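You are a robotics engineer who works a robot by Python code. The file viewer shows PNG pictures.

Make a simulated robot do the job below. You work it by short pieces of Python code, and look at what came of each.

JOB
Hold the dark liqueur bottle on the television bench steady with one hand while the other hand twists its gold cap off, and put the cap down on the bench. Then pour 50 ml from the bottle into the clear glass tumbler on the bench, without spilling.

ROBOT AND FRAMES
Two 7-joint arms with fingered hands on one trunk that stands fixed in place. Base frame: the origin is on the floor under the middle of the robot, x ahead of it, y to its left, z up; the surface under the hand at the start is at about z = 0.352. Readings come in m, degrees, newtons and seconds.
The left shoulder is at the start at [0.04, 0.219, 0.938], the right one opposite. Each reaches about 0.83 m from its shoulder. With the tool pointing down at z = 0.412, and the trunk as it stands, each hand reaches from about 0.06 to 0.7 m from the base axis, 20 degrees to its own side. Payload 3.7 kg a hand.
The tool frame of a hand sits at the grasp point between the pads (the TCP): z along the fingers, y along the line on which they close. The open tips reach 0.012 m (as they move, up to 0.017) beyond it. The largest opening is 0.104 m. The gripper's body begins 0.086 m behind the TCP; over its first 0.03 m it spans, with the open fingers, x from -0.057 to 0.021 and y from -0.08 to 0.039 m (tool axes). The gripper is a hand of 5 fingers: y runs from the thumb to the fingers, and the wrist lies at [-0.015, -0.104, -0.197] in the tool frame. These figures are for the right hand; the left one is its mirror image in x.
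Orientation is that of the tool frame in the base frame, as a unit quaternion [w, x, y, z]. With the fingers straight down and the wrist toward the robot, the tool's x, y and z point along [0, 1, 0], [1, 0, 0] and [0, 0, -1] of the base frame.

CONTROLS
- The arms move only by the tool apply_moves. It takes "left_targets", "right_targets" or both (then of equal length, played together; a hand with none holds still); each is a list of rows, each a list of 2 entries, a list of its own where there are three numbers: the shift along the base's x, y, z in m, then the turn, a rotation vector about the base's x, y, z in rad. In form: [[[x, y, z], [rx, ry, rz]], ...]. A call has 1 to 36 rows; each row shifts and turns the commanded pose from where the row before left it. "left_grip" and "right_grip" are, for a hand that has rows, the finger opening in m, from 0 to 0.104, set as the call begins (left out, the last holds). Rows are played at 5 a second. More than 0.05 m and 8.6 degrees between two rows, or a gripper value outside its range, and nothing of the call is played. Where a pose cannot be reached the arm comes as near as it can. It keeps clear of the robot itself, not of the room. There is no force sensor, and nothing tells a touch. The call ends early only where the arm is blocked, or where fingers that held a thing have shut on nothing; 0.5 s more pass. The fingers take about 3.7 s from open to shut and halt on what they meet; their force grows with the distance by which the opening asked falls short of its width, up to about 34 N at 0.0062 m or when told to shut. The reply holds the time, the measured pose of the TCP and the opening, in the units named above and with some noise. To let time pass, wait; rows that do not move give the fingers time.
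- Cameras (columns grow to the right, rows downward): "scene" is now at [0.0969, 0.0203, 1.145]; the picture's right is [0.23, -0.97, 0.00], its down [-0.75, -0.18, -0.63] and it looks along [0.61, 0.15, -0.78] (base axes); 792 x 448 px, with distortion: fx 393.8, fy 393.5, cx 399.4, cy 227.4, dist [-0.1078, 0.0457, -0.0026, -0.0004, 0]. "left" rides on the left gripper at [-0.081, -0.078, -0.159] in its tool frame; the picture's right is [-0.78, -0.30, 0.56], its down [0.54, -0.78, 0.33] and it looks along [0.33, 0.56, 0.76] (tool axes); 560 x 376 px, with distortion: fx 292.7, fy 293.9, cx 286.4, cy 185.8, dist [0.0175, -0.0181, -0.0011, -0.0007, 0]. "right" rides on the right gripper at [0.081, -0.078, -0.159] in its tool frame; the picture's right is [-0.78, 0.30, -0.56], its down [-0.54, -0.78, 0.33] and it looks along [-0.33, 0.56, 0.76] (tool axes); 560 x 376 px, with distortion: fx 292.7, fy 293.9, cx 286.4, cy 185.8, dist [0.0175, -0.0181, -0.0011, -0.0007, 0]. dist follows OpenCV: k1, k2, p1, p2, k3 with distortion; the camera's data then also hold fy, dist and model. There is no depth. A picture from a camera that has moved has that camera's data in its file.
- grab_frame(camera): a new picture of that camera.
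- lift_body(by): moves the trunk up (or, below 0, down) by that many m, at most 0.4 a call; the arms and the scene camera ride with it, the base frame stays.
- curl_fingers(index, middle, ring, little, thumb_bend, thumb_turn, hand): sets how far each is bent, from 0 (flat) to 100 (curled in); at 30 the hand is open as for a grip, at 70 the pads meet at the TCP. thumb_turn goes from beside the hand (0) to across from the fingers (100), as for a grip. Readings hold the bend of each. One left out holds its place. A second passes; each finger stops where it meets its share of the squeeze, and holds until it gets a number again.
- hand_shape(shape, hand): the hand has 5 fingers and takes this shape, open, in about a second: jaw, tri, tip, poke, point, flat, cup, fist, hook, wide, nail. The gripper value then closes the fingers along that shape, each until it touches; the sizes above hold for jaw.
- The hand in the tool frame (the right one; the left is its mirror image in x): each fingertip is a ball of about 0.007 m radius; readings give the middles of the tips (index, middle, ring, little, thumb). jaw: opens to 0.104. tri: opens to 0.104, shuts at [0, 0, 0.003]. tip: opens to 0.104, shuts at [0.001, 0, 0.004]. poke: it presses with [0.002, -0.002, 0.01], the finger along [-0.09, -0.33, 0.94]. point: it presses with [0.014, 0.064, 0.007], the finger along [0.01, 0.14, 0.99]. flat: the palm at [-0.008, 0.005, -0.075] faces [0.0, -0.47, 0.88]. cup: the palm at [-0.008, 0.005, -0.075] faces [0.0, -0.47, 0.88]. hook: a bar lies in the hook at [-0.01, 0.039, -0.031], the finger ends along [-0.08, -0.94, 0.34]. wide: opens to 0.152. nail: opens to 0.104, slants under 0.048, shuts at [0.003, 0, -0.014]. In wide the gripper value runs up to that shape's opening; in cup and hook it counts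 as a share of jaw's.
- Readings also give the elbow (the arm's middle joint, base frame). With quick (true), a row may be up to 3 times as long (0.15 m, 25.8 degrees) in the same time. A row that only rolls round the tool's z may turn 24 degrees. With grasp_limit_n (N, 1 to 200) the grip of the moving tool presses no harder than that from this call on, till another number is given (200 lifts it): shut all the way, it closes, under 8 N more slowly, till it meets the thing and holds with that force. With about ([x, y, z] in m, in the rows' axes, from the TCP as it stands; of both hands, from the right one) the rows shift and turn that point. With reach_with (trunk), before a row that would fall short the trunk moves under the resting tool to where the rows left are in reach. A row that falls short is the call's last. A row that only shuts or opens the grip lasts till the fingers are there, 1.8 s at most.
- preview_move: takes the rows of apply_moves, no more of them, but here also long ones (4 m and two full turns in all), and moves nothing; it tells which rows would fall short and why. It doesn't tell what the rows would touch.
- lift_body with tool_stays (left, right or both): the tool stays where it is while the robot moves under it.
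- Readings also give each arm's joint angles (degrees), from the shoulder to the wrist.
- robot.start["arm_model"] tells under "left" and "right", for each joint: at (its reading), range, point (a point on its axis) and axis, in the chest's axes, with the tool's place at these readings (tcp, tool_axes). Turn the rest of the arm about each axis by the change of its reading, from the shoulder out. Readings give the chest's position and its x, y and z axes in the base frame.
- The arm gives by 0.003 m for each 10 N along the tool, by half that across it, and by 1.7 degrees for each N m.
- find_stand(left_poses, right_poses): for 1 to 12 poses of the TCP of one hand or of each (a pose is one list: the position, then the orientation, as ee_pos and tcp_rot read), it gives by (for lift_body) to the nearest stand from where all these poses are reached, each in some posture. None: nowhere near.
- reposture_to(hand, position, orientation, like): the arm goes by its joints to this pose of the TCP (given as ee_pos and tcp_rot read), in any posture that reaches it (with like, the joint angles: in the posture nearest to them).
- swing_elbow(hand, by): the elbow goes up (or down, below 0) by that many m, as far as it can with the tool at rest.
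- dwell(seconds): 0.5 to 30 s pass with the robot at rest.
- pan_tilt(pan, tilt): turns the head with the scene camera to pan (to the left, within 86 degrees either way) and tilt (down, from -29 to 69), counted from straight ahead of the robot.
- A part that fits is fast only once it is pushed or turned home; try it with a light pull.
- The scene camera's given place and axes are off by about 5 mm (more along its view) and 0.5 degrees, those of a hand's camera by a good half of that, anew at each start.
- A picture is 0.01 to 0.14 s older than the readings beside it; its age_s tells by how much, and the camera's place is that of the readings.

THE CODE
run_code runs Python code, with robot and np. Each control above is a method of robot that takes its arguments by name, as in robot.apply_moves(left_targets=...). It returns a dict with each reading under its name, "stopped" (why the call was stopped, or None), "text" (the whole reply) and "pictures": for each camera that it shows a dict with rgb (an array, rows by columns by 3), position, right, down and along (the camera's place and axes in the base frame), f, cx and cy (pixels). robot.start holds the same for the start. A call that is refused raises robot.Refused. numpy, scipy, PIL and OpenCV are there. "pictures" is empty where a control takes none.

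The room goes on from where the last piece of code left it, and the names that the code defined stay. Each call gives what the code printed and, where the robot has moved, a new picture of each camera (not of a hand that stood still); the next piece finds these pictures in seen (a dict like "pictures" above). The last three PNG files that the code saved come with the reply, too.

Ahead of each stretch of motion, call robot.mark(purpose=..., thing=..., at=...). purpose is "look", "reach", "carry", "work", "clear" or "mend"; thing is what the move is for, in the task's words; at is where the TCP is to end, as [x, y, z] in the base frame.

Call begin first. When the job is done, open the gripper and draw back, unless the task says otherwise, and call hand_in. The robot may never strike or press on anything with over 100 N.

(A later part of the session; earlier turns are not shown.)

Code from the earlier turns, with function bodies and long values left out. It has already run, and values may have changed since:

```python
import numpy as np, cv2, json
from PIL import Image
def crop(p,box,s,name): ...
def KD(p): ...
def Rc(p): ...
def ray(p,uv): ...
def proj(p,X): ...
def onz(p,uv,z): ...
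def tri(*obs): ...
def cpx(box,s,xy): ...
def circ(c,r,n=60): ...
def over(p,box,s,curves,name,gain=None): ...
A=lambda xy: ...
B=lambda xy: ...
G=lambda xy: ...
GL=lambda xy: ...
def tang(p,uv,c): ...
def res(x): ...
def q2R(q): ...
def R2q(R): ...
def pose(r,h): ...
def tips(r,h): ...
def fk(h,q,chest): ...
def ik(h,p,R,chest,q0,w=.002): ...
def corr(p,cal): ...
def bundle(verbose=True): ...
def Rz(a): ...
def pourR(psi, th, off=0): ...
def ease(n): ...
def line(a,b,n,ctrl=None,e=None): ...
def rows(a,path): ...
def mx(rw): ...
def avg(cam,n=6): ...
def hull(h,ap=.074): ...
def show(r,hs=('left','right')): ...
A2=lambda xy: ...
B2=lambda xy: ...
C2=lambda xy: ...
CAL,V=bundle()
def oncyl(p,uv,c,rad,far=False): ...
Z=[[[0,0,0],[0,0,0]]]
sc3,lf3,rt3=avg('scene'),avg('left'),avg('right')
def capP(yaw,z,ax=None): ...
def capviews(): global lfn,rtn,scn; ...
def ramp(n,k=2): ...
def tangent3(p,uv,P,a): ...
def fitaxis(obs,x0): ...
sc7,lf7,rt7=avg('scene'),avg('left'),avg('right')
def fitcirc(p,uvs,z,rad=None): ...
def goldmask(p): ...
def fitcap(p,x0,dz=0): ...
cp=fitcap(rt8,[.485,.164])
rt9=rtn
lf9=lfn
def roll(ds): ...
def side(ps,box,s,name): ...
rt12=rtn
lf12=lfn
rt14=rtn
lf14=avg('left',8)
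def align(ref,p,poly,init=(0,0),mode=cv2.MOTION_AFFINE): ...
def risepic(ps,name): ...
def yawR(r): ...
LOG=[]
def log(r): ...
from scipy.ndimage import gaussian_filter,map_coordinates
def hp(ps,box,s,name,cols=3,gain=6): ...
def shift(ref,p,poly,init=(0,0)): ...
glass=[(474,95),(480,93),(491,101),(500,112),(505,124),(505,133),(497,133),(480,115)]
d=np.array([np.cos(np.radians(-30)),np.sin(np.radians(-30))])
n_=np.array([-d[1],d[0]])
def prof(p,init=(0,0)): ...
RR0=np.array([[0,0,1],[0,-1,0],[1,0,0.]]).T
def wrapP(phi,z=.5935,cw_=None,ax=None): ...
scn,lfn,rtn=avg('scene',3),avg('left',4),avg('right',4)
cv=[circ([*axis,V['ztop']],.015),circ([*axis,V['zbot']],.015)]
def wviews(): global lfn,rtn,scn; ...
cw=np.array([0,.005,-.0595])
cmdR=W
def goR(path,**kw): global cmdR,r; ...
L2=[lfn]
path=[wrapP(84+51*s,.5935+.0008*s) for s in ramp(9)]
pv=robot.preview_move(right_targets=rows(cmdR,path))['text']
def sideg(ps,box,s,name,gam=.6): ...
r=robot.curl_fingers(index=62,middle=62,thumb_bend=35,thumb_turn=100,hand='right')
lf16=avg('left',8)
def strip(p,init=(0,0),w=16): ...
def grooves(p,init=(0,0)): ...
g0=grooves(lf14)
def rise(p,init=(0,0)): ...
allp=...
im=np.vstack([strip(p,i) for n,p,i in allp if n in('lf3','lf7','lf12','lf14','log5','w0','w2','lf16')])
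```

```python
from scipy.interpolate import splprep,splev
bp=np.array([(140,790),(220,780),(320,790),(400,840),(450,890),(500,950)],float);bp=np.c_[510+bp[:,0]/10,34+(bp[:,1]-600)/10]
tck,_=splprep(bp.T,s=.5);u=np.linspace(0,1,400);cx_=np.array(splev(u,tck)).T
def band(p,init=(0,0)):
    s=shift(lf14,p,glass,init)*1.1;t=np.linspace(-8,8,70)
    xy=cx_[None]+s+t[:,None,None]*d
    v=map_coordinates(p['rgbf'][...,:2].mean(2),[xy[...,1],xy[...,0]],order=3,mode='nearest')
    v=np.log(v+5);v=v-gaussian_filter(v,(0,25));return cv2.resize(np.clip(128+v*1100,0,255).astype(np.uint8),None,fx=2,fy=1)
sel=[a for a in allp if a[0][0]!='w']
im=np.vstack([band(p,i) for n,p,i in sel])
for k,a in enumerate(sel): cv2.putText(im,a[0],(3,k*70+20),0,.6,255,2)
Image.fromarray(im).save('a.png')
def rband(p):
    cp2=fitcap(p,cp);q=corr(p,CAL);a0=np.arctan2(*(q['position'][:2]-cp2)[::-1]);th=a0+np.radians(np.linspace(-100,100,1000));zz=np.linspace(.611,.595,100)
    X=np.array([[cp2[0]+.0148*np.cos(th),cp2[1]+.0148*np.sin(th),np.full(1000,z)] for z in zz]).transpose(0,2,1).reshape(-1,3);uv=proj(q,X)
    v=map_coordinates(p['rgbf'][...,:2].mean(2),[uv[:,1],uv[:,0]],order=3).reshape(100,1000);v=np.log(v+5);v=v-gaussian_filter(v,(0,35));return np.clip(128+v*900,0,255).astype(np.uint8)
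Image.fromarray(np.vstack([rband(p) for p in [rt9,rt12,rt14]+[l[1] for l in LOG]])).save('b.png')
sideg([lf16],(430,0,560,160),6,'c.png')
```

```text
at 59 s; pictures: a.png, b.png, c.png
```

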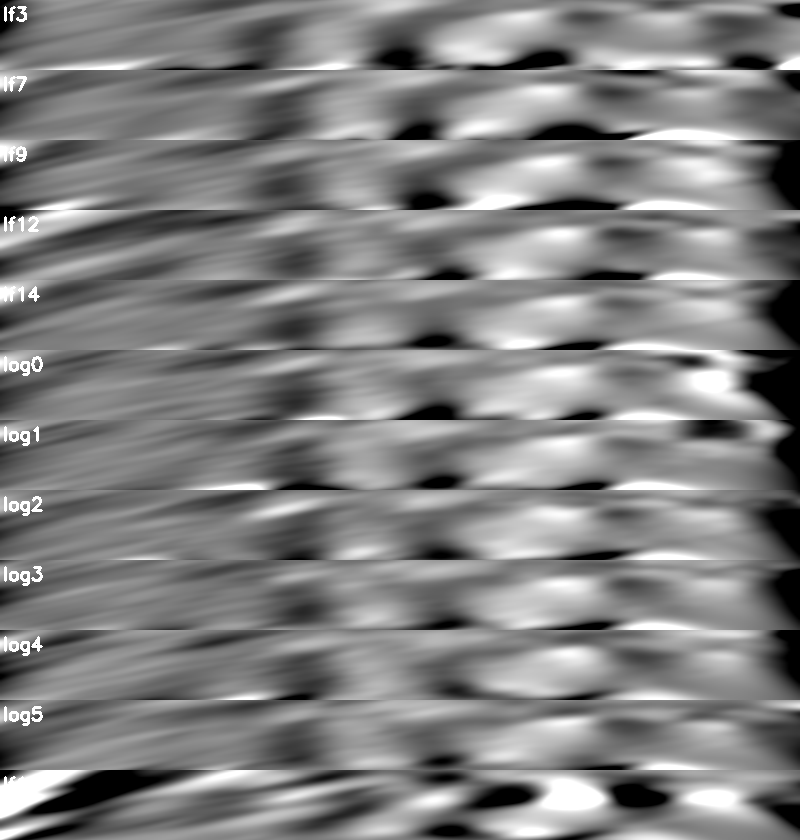

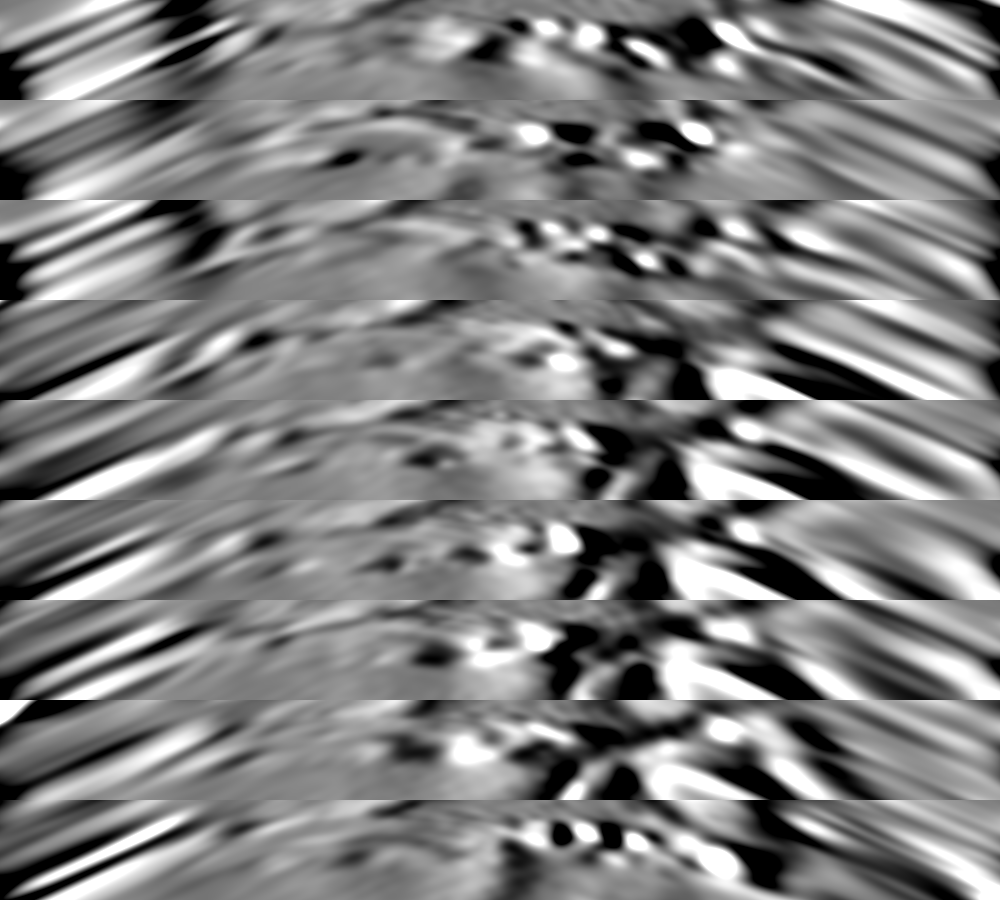

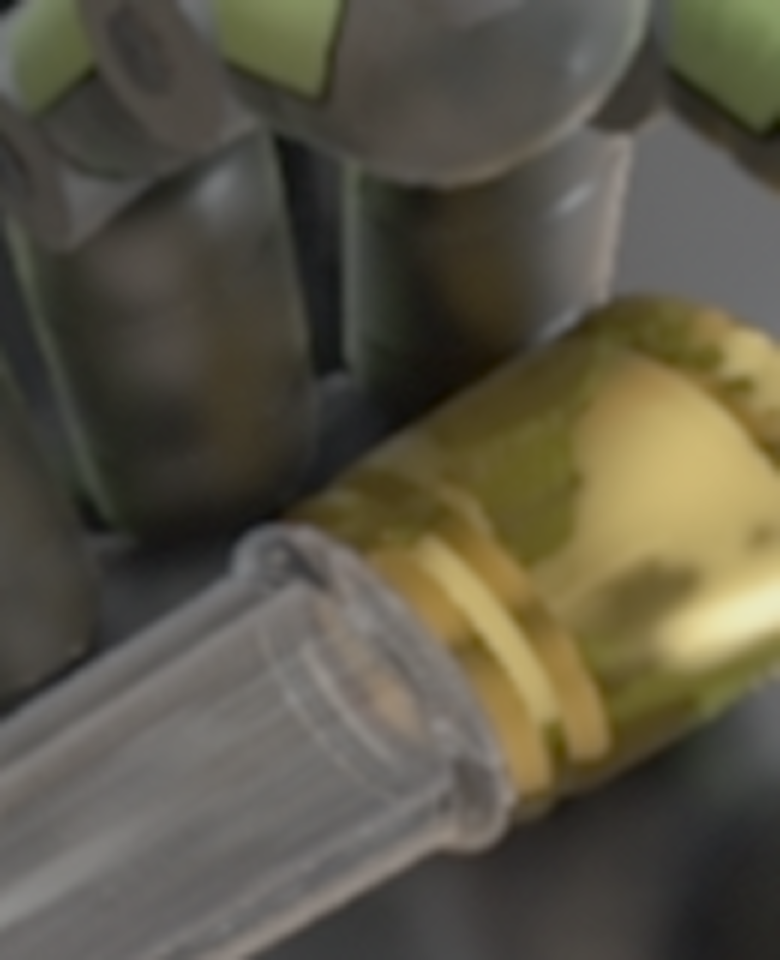

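```python
p=corr(scn,CAL);pW=np.array([.5135,.2135,.5938]);RW=Rz(60)@RR0
def tl(q,dz): return ((onz(p,cpx((300,150),6,q),pW[2]+dz)-pW)@RW)[1:]
for n,pts in dict(th35=[((420,420),.005),((262,382),.003),((160,316),.009),((105,300),0)],th81=[((420,420),.005),((303,345),.005),((288,229),.013),((303,188),.004)],
   i36=[((550,260),.018),((492,138),.016),((438,91),.014),((397,88),.006)],i79=[((550,260),.018),((414,176),.016),((316,188),.014),((265,230),.006)],i85=[((550,260),.018),((411,181),.016),((316,210),.014),((273,268),.006)],i93=[((550,260),.018),((422,169),.016),((347,228),.014),((362,293),.006)]).items():
    P=np.array([tl(*a) for a in pts]);D=np.diff(P,axis=0);print(n,(P*1000).round(0).tolist(),'len',(np.linalg.norm(D,axis=1)*1000).round(0),'ang',np.degrees(np.arctan2(D[:,0],D[:,1])).round(0))
s2=avg('scene',6);sideg([s2],(305,165,435,275),9,'a.png')
```

```text
th35 [[-27.0, -85.0], [-44.0, -47.0], [-51.0, -16.0], [-53.0, 5.0]] len [42. 31. 22.] ang [-25. -12.  -5.]
th81 [[-27.0, -85.0], [-30.0, -47.0], [-11.0, -20.0], [8.0, -4.0]] len [39. 33. 24.] ang [-5. 36. 49.]
i36 [[25.0, -79.0], [47.0, -35.0], [52.0, -10.0], [51.0, 6.0]] len [49. 26. 16.] ang [27. 10. -4.]
i79 [[25.0, -79.0], [23.0, -31.0], [4.0, -14.0], [-11.0, -10.0]] len [48. 26. 15.] ang [ -2. -50. -73.]
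i85 [[25.0, -79.0], [21.0, -32.0], [-2.0, -20.0], [-18.0, -22.0]] len [47. 26. 17.] ang [ -4. -64. -94.]
i93 [[25.0, -79.0], [27.0, -31.0], [-0.0, -31.0], [-8.0, -45.0]] len [48. 27. 16.] ang [   2.  -91. -150.]
at 59 s; pictures: a.png
```

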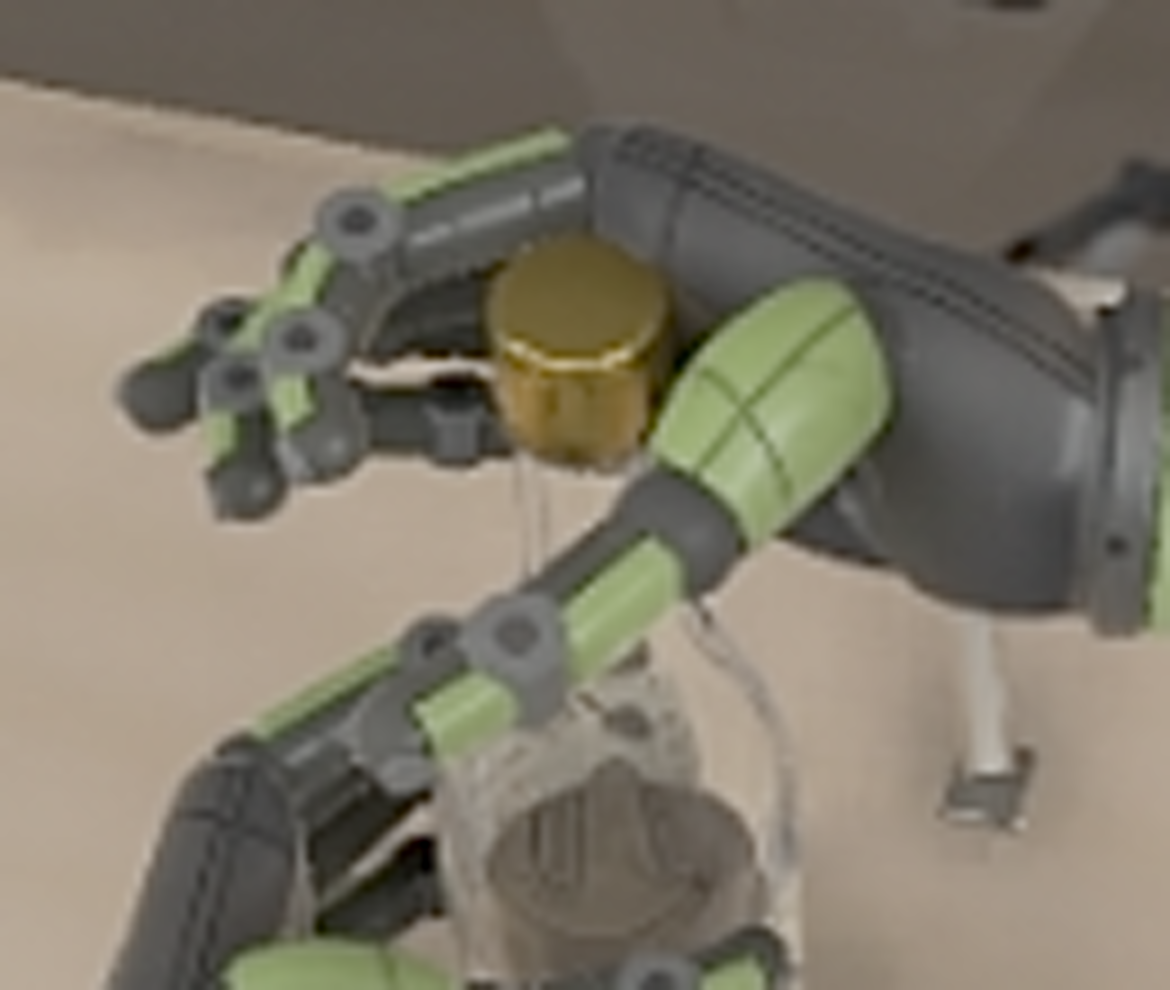

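```python
robot.mark(purpose="mend",thing="gold cap",at=wrapP(75,.595)[0].tolist())
goR([wrapP(135-60*s,.5943+.001*s) for s in ramp(9,1)],grasp_limit_n=200)
r=robot.curl_fingers(index=100,middle=100,hand='right');show(r,['right'])
r=robot.dwell(seconds=1.5);show(r,['right'])
robot.mark(purpose="work",thing="gold cap",at=wrapP(135,.596)[0].tolist())
L3=[avg('left',4)]
for seq in([77,79],[81,83]):
    goR([wrapP(a,.5953) for a in seq]);L3.append(avg('left',4))
show(r);wviews()
sideg(L3,(470,35,560,155),6,'c.png')
```

```text
61.8 None Rerr [-1.1  1.5 -2.3] [-0.09 -0.28  0.46] L [-0.22  0.11 -0.16] [62.0, 62.0, 35.0, 36.0, 36.0, 98.0] 0.0562
t 63.1 stopped None
right [0.4932, 0.2256, 0.5946] [-0.431, 0.558, 0.436, 0.559] gap 0.0258 bend [85.0, 88.0, 35.0, 36.0, 36.0, 98.0] 
  tips [[0.0016, -0.023, -0.0237], [-0.0098, -0.0214, -0.0324], [-0.027, 0.0528, -0.0002], [-0.0431, 0.0522, -0.0176], [-0.0001, -0.0534, 0.0032]] 
  q [19.6, -7.3, -49.4, 81.1, -43.5, -15.1, 142.3] elbow [0.1562, -0.1638, 0.5477]
t 64.6 stopped None
right [0.4931, 0.2259, 0.5945] [-0.43, 0.558, 0.435, 0.56] gap 0.0259 bend [85.0, 96.0, 35.0, 36.0, 36.0, 98.0] 
  tips [[0.0016, -0.023, -0.0237], [-0.0089, -0.014, -0.0497], [-0.027, 0.0528, -0.0002], [-0.0431, 0.0522, -0.0176], [-0.0001, -0.0534, 0.0032]] 
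  q [19.4, -7.5, -49.3, 81.0, -43.7, -15.1, 142.4] elbow [0.1567, -0.1631, 0.5477]
65.4 None Rerr [-0.1  2.1 -2.1] [-0.31 -0.26  0.15] L [-0.04 -0.25  0.02] [85.0, 96.0, 35.0, 36.0, 36.0, 98.0] 0.0259
66.1 None Rerr [ 0.   1.5 -1.8] [ 0.09 -0.35  0.12] L [ 0.03 -0.29  0.09] [85.0, 95.0, 35.0, 36.0, 36.0, 98.0] 0.0259
t 66.1 stopped None
left [0.492, 0.1562, 0.45] [0.629, 0.327, 0.626, -0.325] gap 0.0613 bend [47.0, 49.0, 48.0, 47.0, 40.0, 100.0] 
  tips [[-0.0111, 0.0346, 0.0051], [0.0111, 0.0349, 0.0051], [0.028, 0.0358, 0.0], [0.041, 0.0382, -0.0106], [0.0062, -0.0401, 0.0036]] 
  q [-7.8, -0.8, 8.0, 83.8, 117.1, -29.3, -30.0] elbow [0.0171, 0.2172, 0.5223]
right [0.4873, 0.2262, 0.5935] [-0.468, 0.527, 0.47, 0.531] gap 0.0259 bend [85.0, 95.0, 35.0, 36.0, 36.0, 98.0] 
  tips [[0.0016, -0.023, -0.0237], [-0.0094, -0.013, -0.0486], [-0.027, 0.0528, -0.0002], [-0.0431, 0.0522, -0.0176], [-0.0001, -0.0534, 0.0032]] 
  q [27.2, -0.7, -57.4, 80.7, -39.4, -12.3, 151.1] elbow [0.1944, -0.1978, 0.5588]
at 66 s; pictures: scene, right, a.png, b.png, c.png
```

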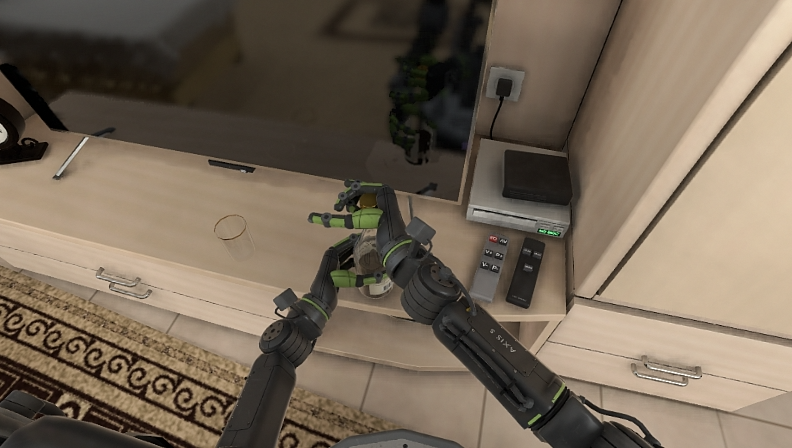

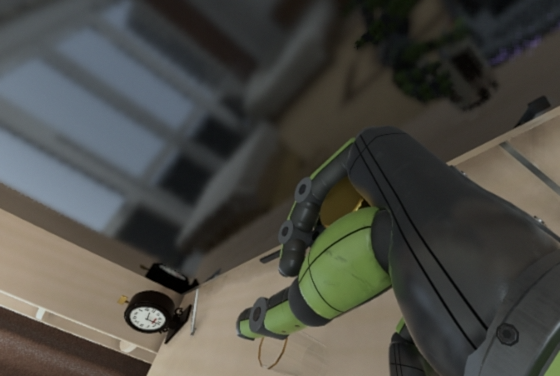

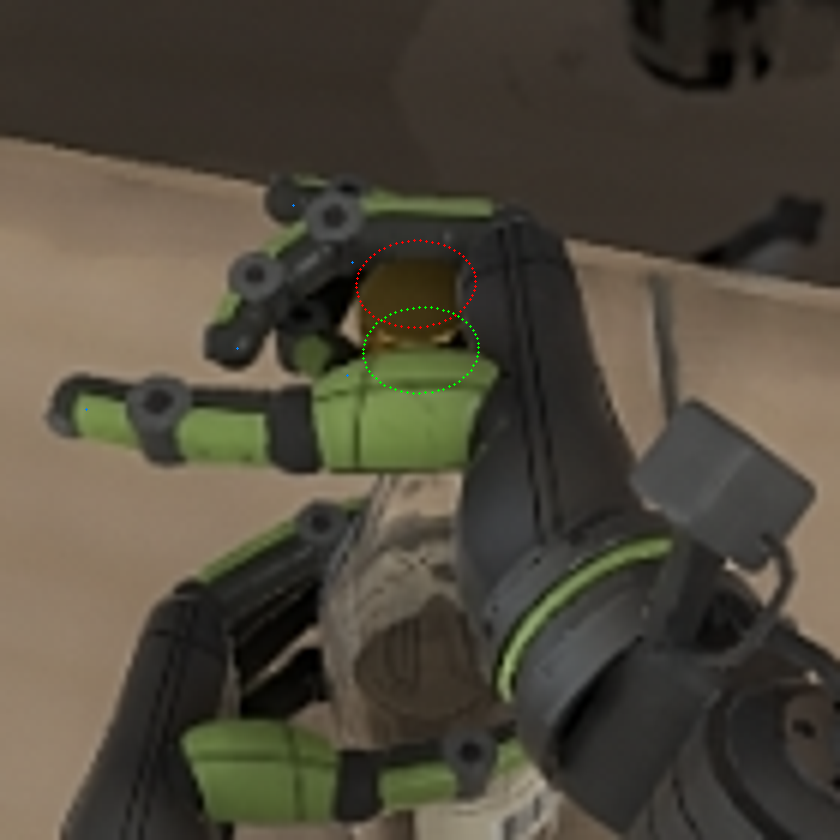

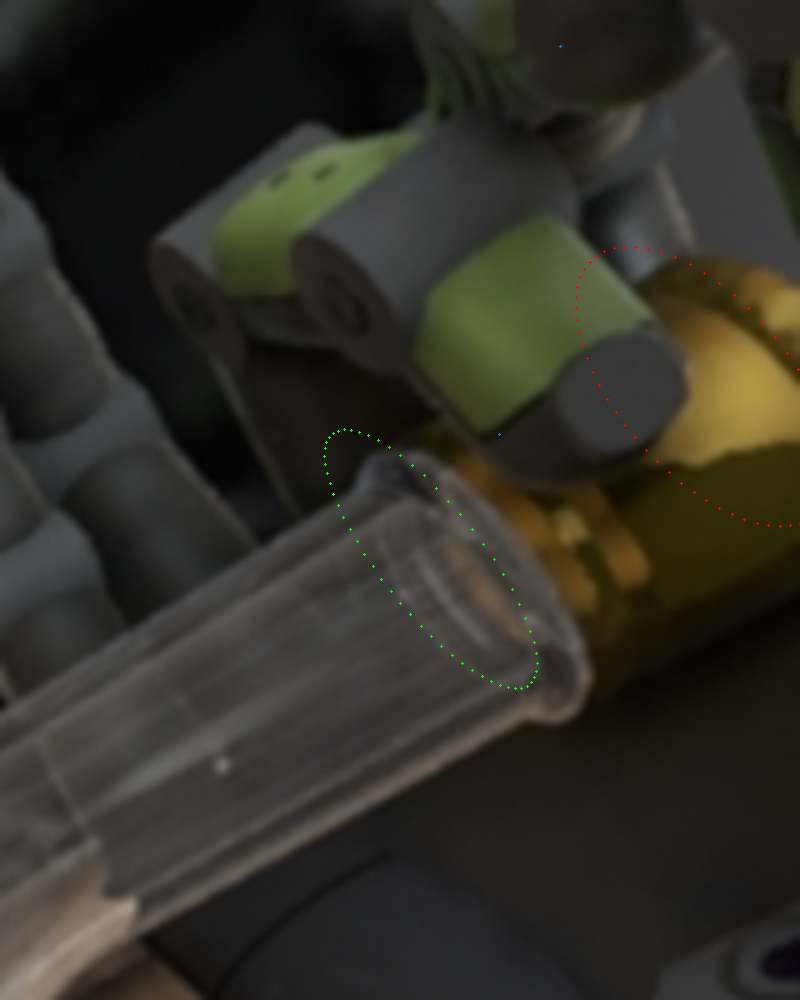

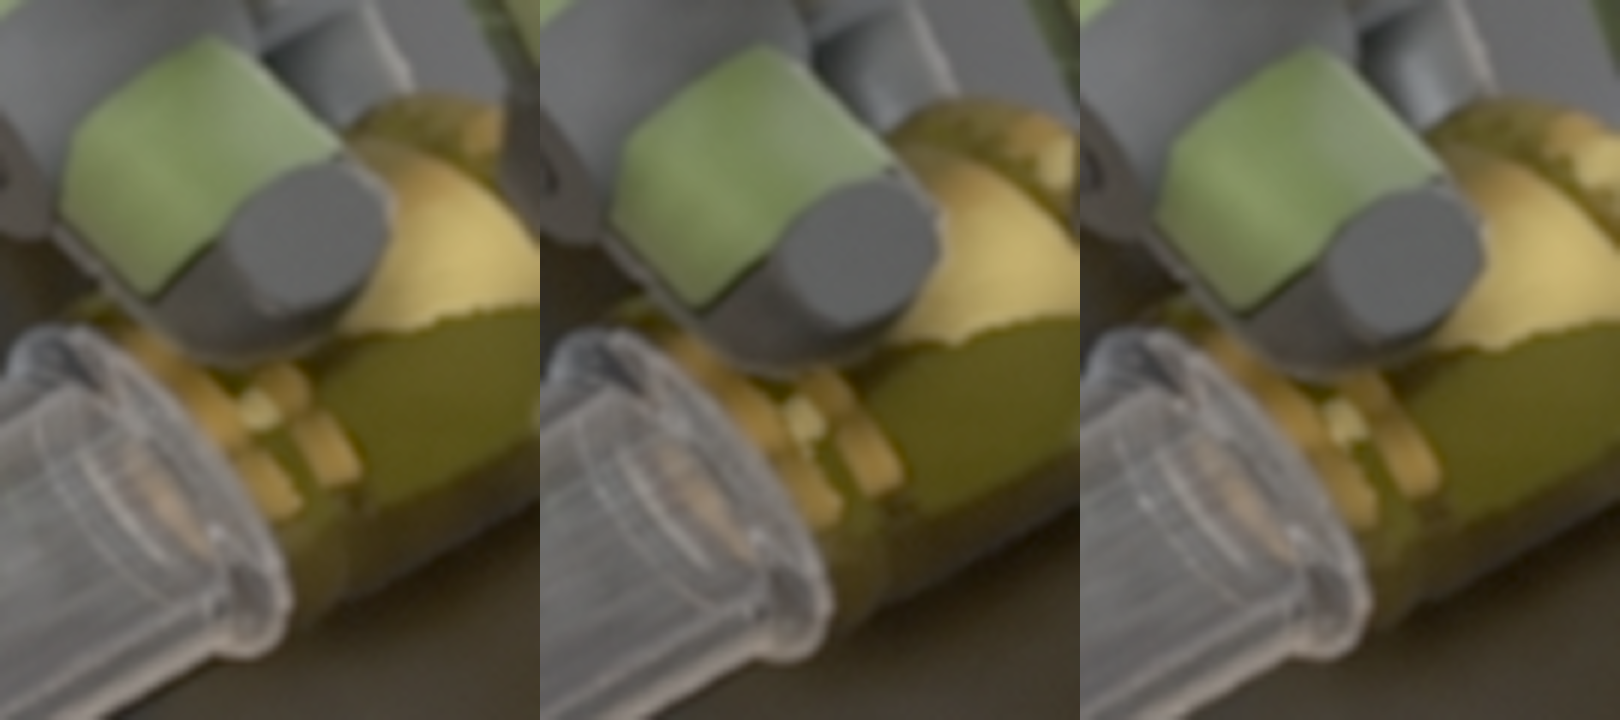

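```python
cp_=np.array([0,0,.003])
robot.mark(purpose="mend",thing="gold cap",at=wrapP(75,.5935,cp_)[0].tolist())
r=robot.apply_moves(right_targets=Z*5,right_grip=.09);show(r,['right'])
if max(r['right_bend'][:2])<58:
    goR([wrapP(83-8*s,.5953-.001*s,cw+(np.array([0,0,.034])-cw)*s) for s in ramp(7,1)])
    r=robot.hand_shape(shape='tri',hand='right');show(r,['right'])
    goR([wrapP(75,.5943,np.array([0,0,.034-.031*s])) for s in ramp(6,1)],right_grip=.045);show(r)
capviews();rt17=rtn;lf17=lfn;cp2=fitcap(rtn,cp);print(cp2,(np.r_[cp2,.593]-pose(r,'right')[0])@pose(r,'right')[1])
over(corr(scn,CAL),(320,160,440,280),7,cv+[tips(r,'right')],'c.png')
```

```text
t 67.6 stopped None
right [0.4858, 0.2259, 0.5927] [-0.467, 0.528, 0.471, 0.531] gap 0.0914 bend [36.0, 37.0, 35.0, 37.0, 33.0, 98.0] 
  tips [[0.0061, 0.0513, 0.0035], [-0.0106, 0.0504, 0.004], [-0.0265, 0.0542, -0.0007], [-0.0418, 0.0496, -0.016], [-0.0001, -0.0534, 0.0032]] 
  q [27.3, -0.2, -57.8, 81.2, -39.1, -12.5, 151.0] elbow [0.1948, -0.2023, 0.5602]
69.5 None Rerr [ 0.8  0.5 -2. ] [-0.32 -0.25  0.  ] L [-0.11  0.15 -0.12] [35.0, 36.0, 35.0, 39.0, 36.0, 98.0] 0.0898
t 70.4 stopped None
right [0.4753, 0.1338, 0.5947] [-0.429, 0.561, 0.433, 0.56] gap 0.1036 bend [30.0, 30.0, 92.0, 93.0, 30.0, 97.0] 
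  tips [[0.0078, 0.0576, 0.0025], [-0.0079, 0.0592, 0.003], [-0.0243, -0.0067, -0.0498], [-0.0364, -0.0092, -0.0566], [0.0008, -0.0587, 0.0015]] 
  q [18.6, 11.3, -53.5, 98.1, -39.1, -19.6, 149.2] elbow [0.1519, -0.2618, 0.5433]
72.1 None Rerr [ 0.6  0.9 -1. ] [-0.21 -0.26  0.12] L [-0.11  0.15 -0.12] [53.0, 53.0, 95.0, 96.0, 53.0, 100.0] 0.043
t 72.1 stopped None
left [0.4928, 0.1564, 0.45] [0.626, 0.326, 0.627, -0.328] gap 0.0613 bend [47.0, 49.0, 48.0, 47.0, 40.0, 100.0] 
  tips [[-0.0111, 0.0346, 0.0051], [0.0122, 0.0346, 0.0054], [0.028, 0.0358, 0.0], [0.041, 0.0382, -0.0106], [0.0062, -0.0401, 0.0036]] 
  q [-7.6, -0.4, 7.7, 83.6, 117.0, -29.2, -29.4] elbow [0.0195, 0.2206, 0.5196]
right [0.4848, 0.163, 0.5933] [-0.429, 0.56, 0.433, 0.561] gap 0.043 bend [53.0, 53.0, 95.0, 96.0, 53.0, 100.0] 
  tips [[0.0081, 0.0293, 0.0035], [-0.0091, 0.0289, 0.0046], [-0.0249, -0.007, -0.0555], [-0.0369, -0.0081, -0.0611], [0.0004, -0.0296, 0.0027]] 
  q [19.6, 5.6, -53.2, 92.7, -40.5, -18.9, 148.0] elbow [0.1585, -0.2355, 0.5404]
[0.4812 0.1594] [-0.0003 -0.0025 -0.0044]
at 72 s; pictures: scene, right, a.png, b.png, c.png
```

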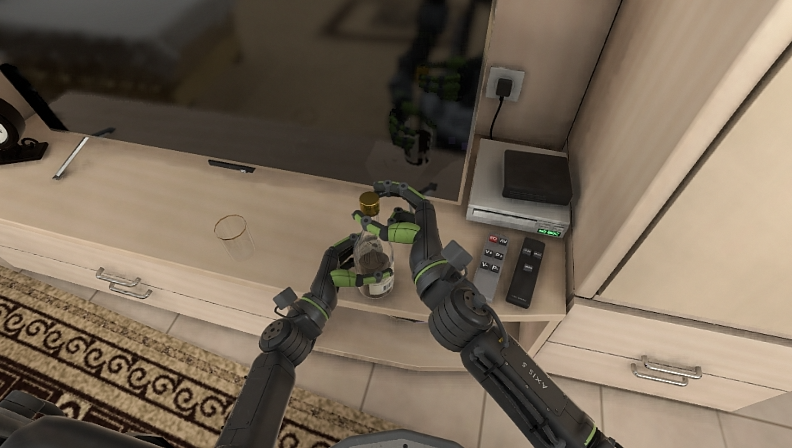

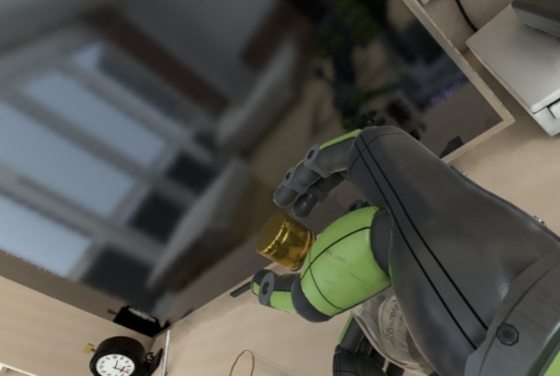

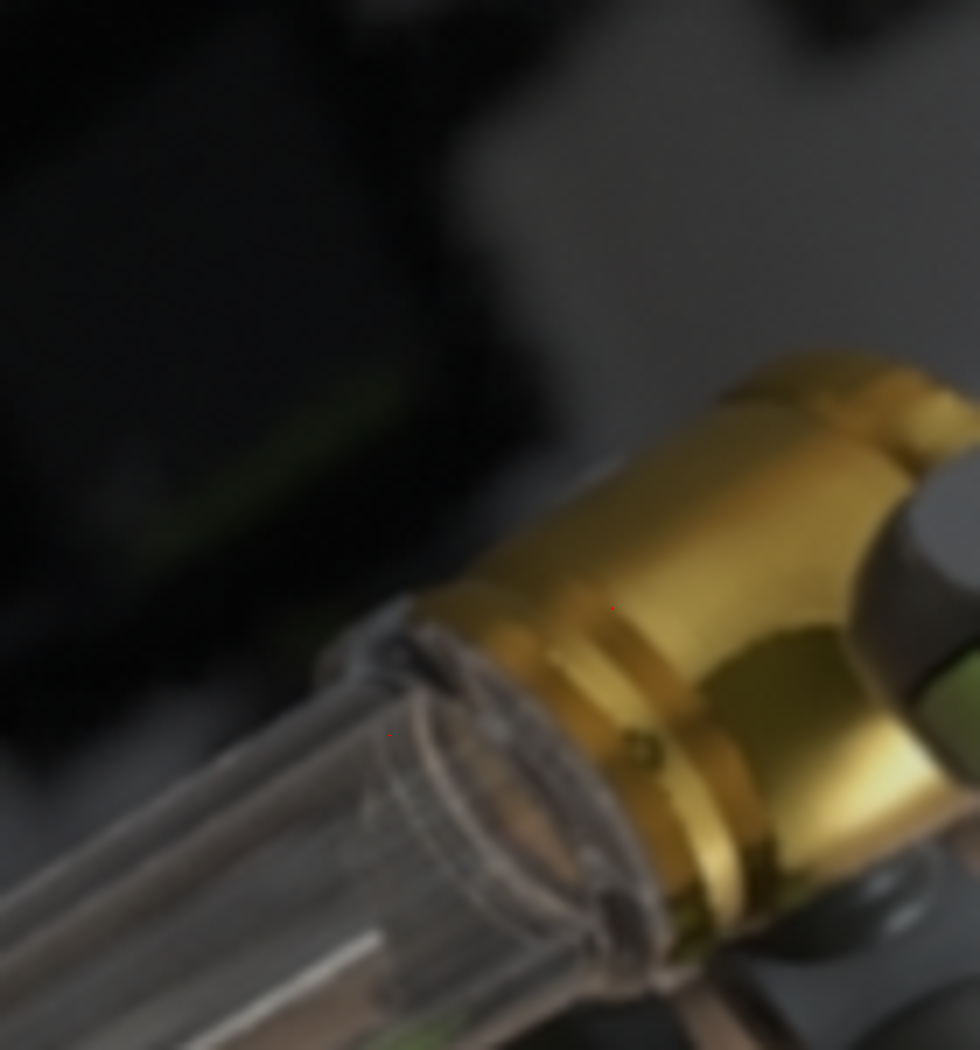

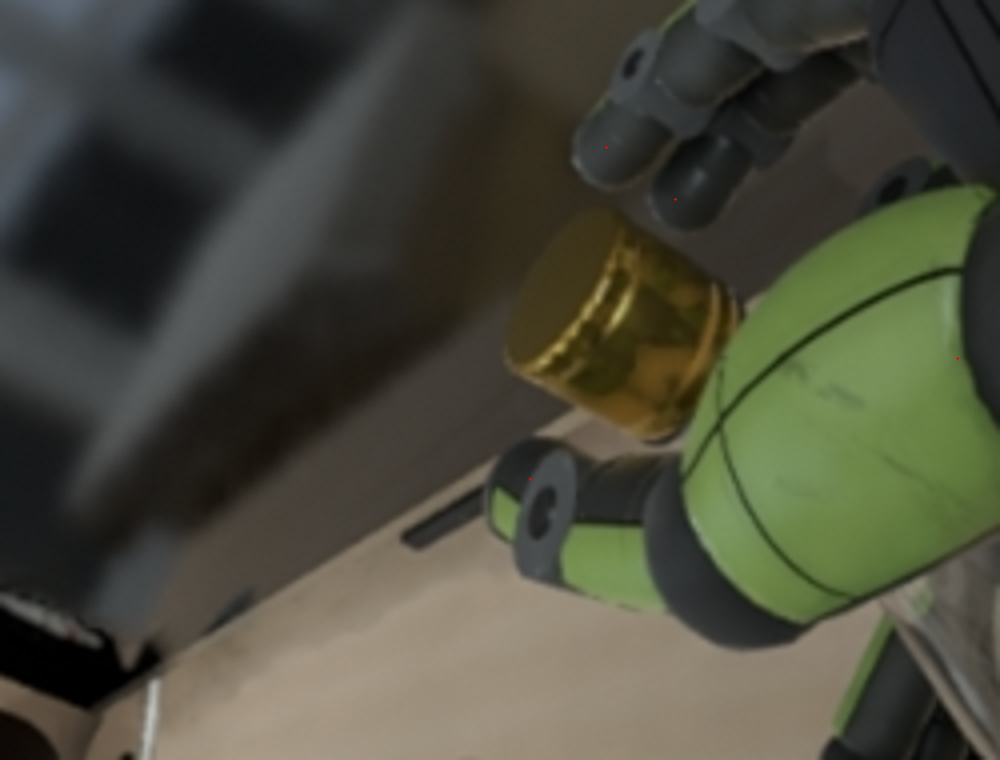

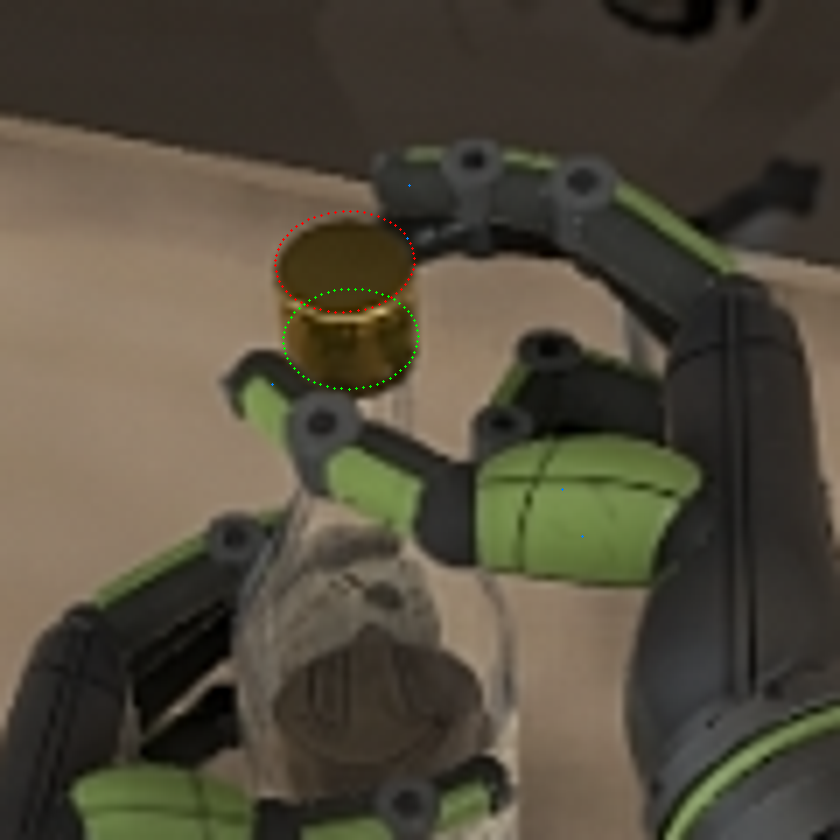

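```python
p_,R_=pose(r,'right');capc=p_+R_@np.array([-.002,-.0005,0]);print(capc)
off=cmdR[0]-p_
axis=capc[:2]+off[:2];zc=capc[2]+off[2]
robot.mark(purpose="work",thing="gold cap",at=wrapP(135,zc,cp_)[0].tolist())
LOG=[]
def log2():
    a,b=avg('right',3),avg('left',3);cp2=fitcap(a,cp);p,R=pose(r,'right');o=((np.r_[cp2,.593]-p)@R)[1:]
    print('   cap yz',(o*1000).round(1),(np.array(r['right_fingertips'])[[0,1,4]]*1000).round(1).tolist());LOG.append((r,a,b));return o
goR([wrapP(75,zc,cp_)]*8,right_grip=.014);o0=log2()
for k in range(4):
    goR([wrapP(75+4*k+a,zc,cp_) for a in(2,4)]);o=log2()
    if abs(o[1]-o0[1])>.004: break
side([l[1] for l in LOG],(240,175,330,300),4,'a.png')
sideg([l[2] for l in LOG],(480,35,560,150),4,'b.png')
scn=avg('scene',3);over(corr(scn,CAL),(320,160,440,280),7,cv+[tips(r,'right')],'c.png')
```

```text
[0.4843 0.1631 0.5913]
74.7 None Rerr [-0.5  0.6 -1.8] [-0.08 -0.16  0.12] L [ 0.04  0.07 -0.27] [60.0, 61.0, 100.0, 100.0, 60.0, 100.0] 0.0217
   cap yz [-1.3 -2.5] [[9.8, 19.5, 4.2], [-8.8, 18.8, 2.7], [1.1, -20.1, 3.0]]
75.6 None Rerr [ 1.1 -0.1 -0.7] [-0.2  -0.27 -0.19] L [-0.14  0.07 -0.09] [61.0, 62.0, 100.0, 100.0, 60.0, 100.0] 0.0214
   cap yz [-5.  -3.2] [[10.0, 18.9, 3.8], [-8.8, 18.8, 2.7], [1.1, -20.1, 3.0]]
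76.4 None Rerr [ 0.6 -0.2 -0.5] [-0.14 -0.45 -0.45] L [-0.07  0.22  0.28] [61.0, 62.0, 100.0, 100.0, 60.0, 100.0] 0.0215
   cap yz [-2.6 -5.7] [[6.8, 19.0, 3.0], [-6.8, 19.3, 3.2], [1.1, -20.1, 3.0]]
77.1 None Rerr [ 0.7 -0.2 -0.5] [-0.19 -0.63 -0.72] L [ 0.07 -0.04  0.57] [62.0, 63.0, 100.0, 100.0, 60.0, 100.0] 0.0215
   cap yz [-3.4 -3.1] [[7.6, 18.2, 2.8], [-7.7, 17.7, 1.5], [0.7, -20.8, 3.0]]
77.8 None Rerr [ 1.6 -0.  -0.3] [-0.34 -0.58 -1.  ] L [ 0.07 -0.04  0.57] [63.0, 64.0, 100.0, 100.0, 60.0, 100.0] 0.0218
   cap yz [-5.5 -3.5] [[7.4, 18.3, 3.6], [-9.6, 17.5, 0.4], [0.7, -20.8, 3.0]]
at 78 s; pictures: scene, right, a.png, b.png, c.png
```

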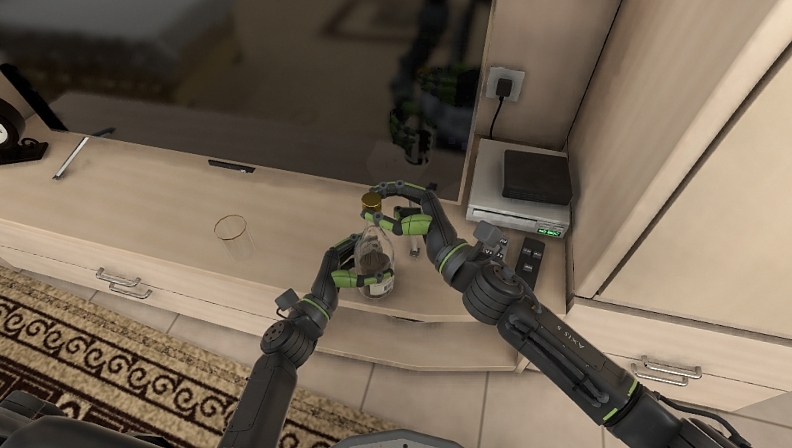

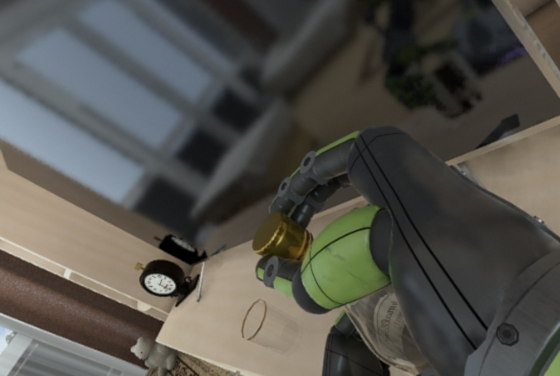

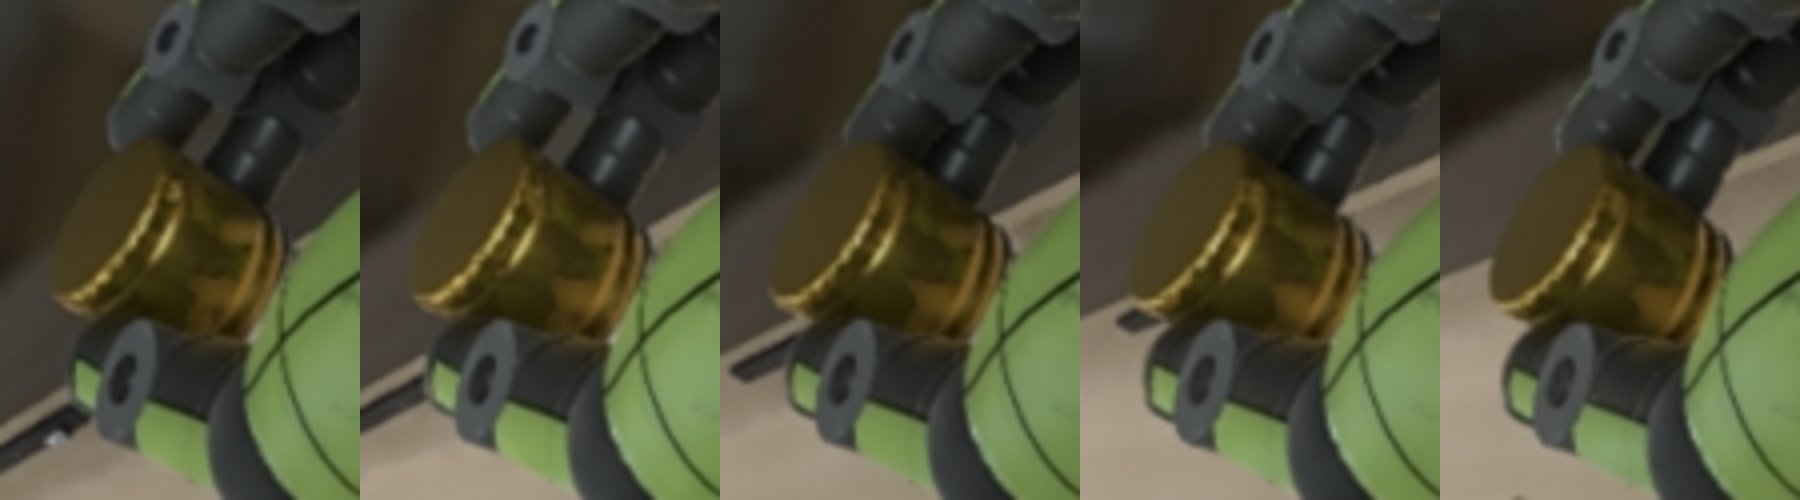

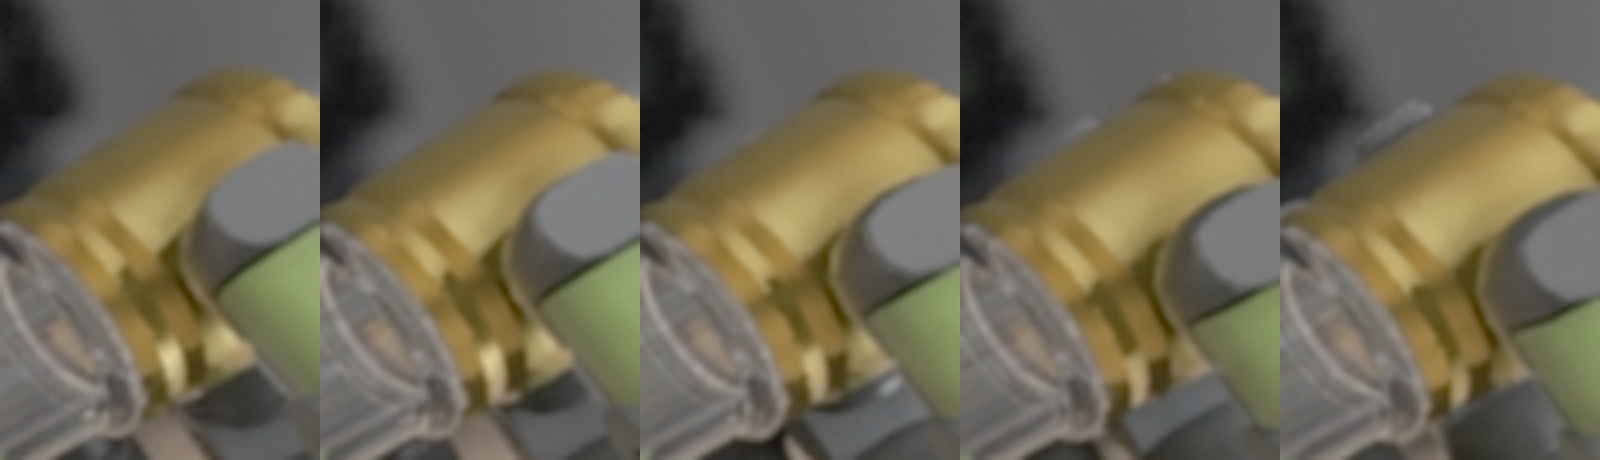

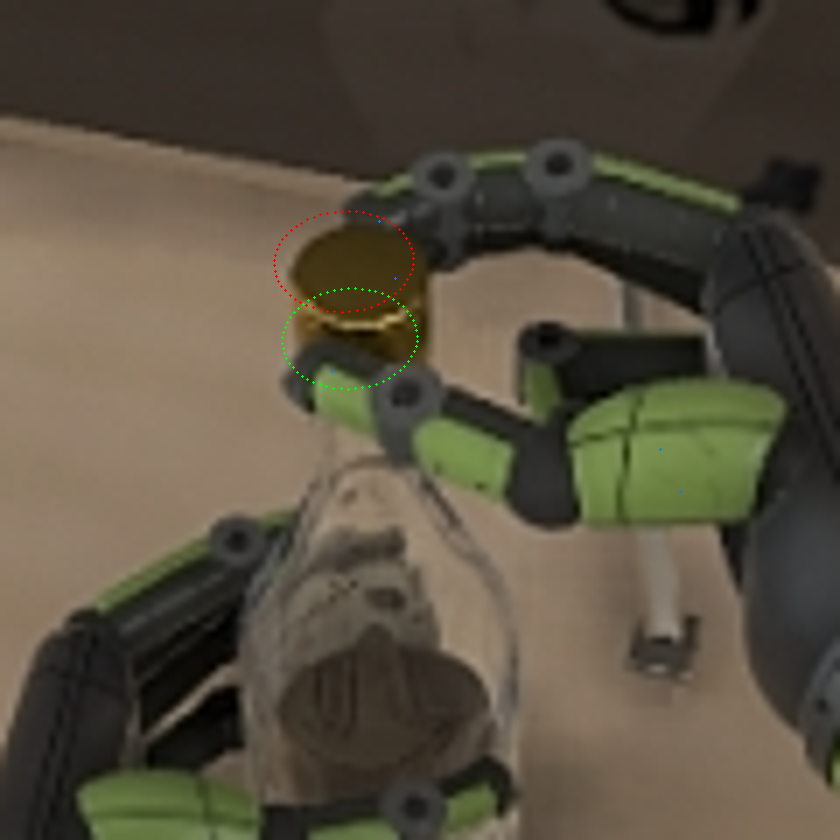

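```python
for k in range(4,7):
    goR([wrapP(75+4*k+a,zc,cp_) for a in(2,4)]);o=log2()
    if r['right_finger_gap']<.019: break
side([l[1] for l in LOG[3:]],(240,175,330,300),4,'a.png')
sideg([l[2] for l in LOG[3:]],(480,35,560,150),4,'b.png')
side([LOG[0][2],LOG[4][2],LOG[-1][2]],(150,150,350,376),3,'c.png')
print([round(rise(l[2],(1,2)),2) for l in LOG])
```

```text
78.5 None Rerr [ 0.4  1.3 -0.5] [-0.16 -0.29 -0.82] L [ 0.18 -0.18  0.38] [63.0, 63.0, 100.0, 100.0, 60.0, 100.0] 0.0213
   cap yz [-2.6 -6. ] [[7.4, 18.3, 3.6], [-9.7, 17.9, 2.4], [1.0, -19.5, 2.8]]
79.2 None Rerr [ 0.1  0.9 -2.2] [-0.11 -0.01 -0.74] L [ 0.4  -0.12  0.53] [63.0, 63.0, 100.0, 100.0, 60.0, 100.0] 0.0213
   cap yz [-1.2 -5.3] [[7.4, 18.3, 3.6], [-9.8, 18.1, 2.5], [1.0, -19.5, 2.8]]
80.0 None Rerr [-2.1  2.1 -2.6] [-0.15 -0.19 -0.42] L [ 0.43 -0.04 -0.02] [61.0, 63.0, 100.0, 100.0, 61.0, 100.0] 0.0204
   cap yz [ 2.9 -9.6] [[9.0, 18.7, 3.3], [-9.7, 17.1, 2.8], [1.5, -15.4, 0.5]]
[np.float64(-0.05), np.float64(-0.1), np.float64(-0.05), np.float64(-0.1), np.float64(-0.05), np.float64(-0.25), np.float64(0.0), np.float64(0.0)]
at 80 s; pictures: scene, right, a.png, b.png, c.png
```

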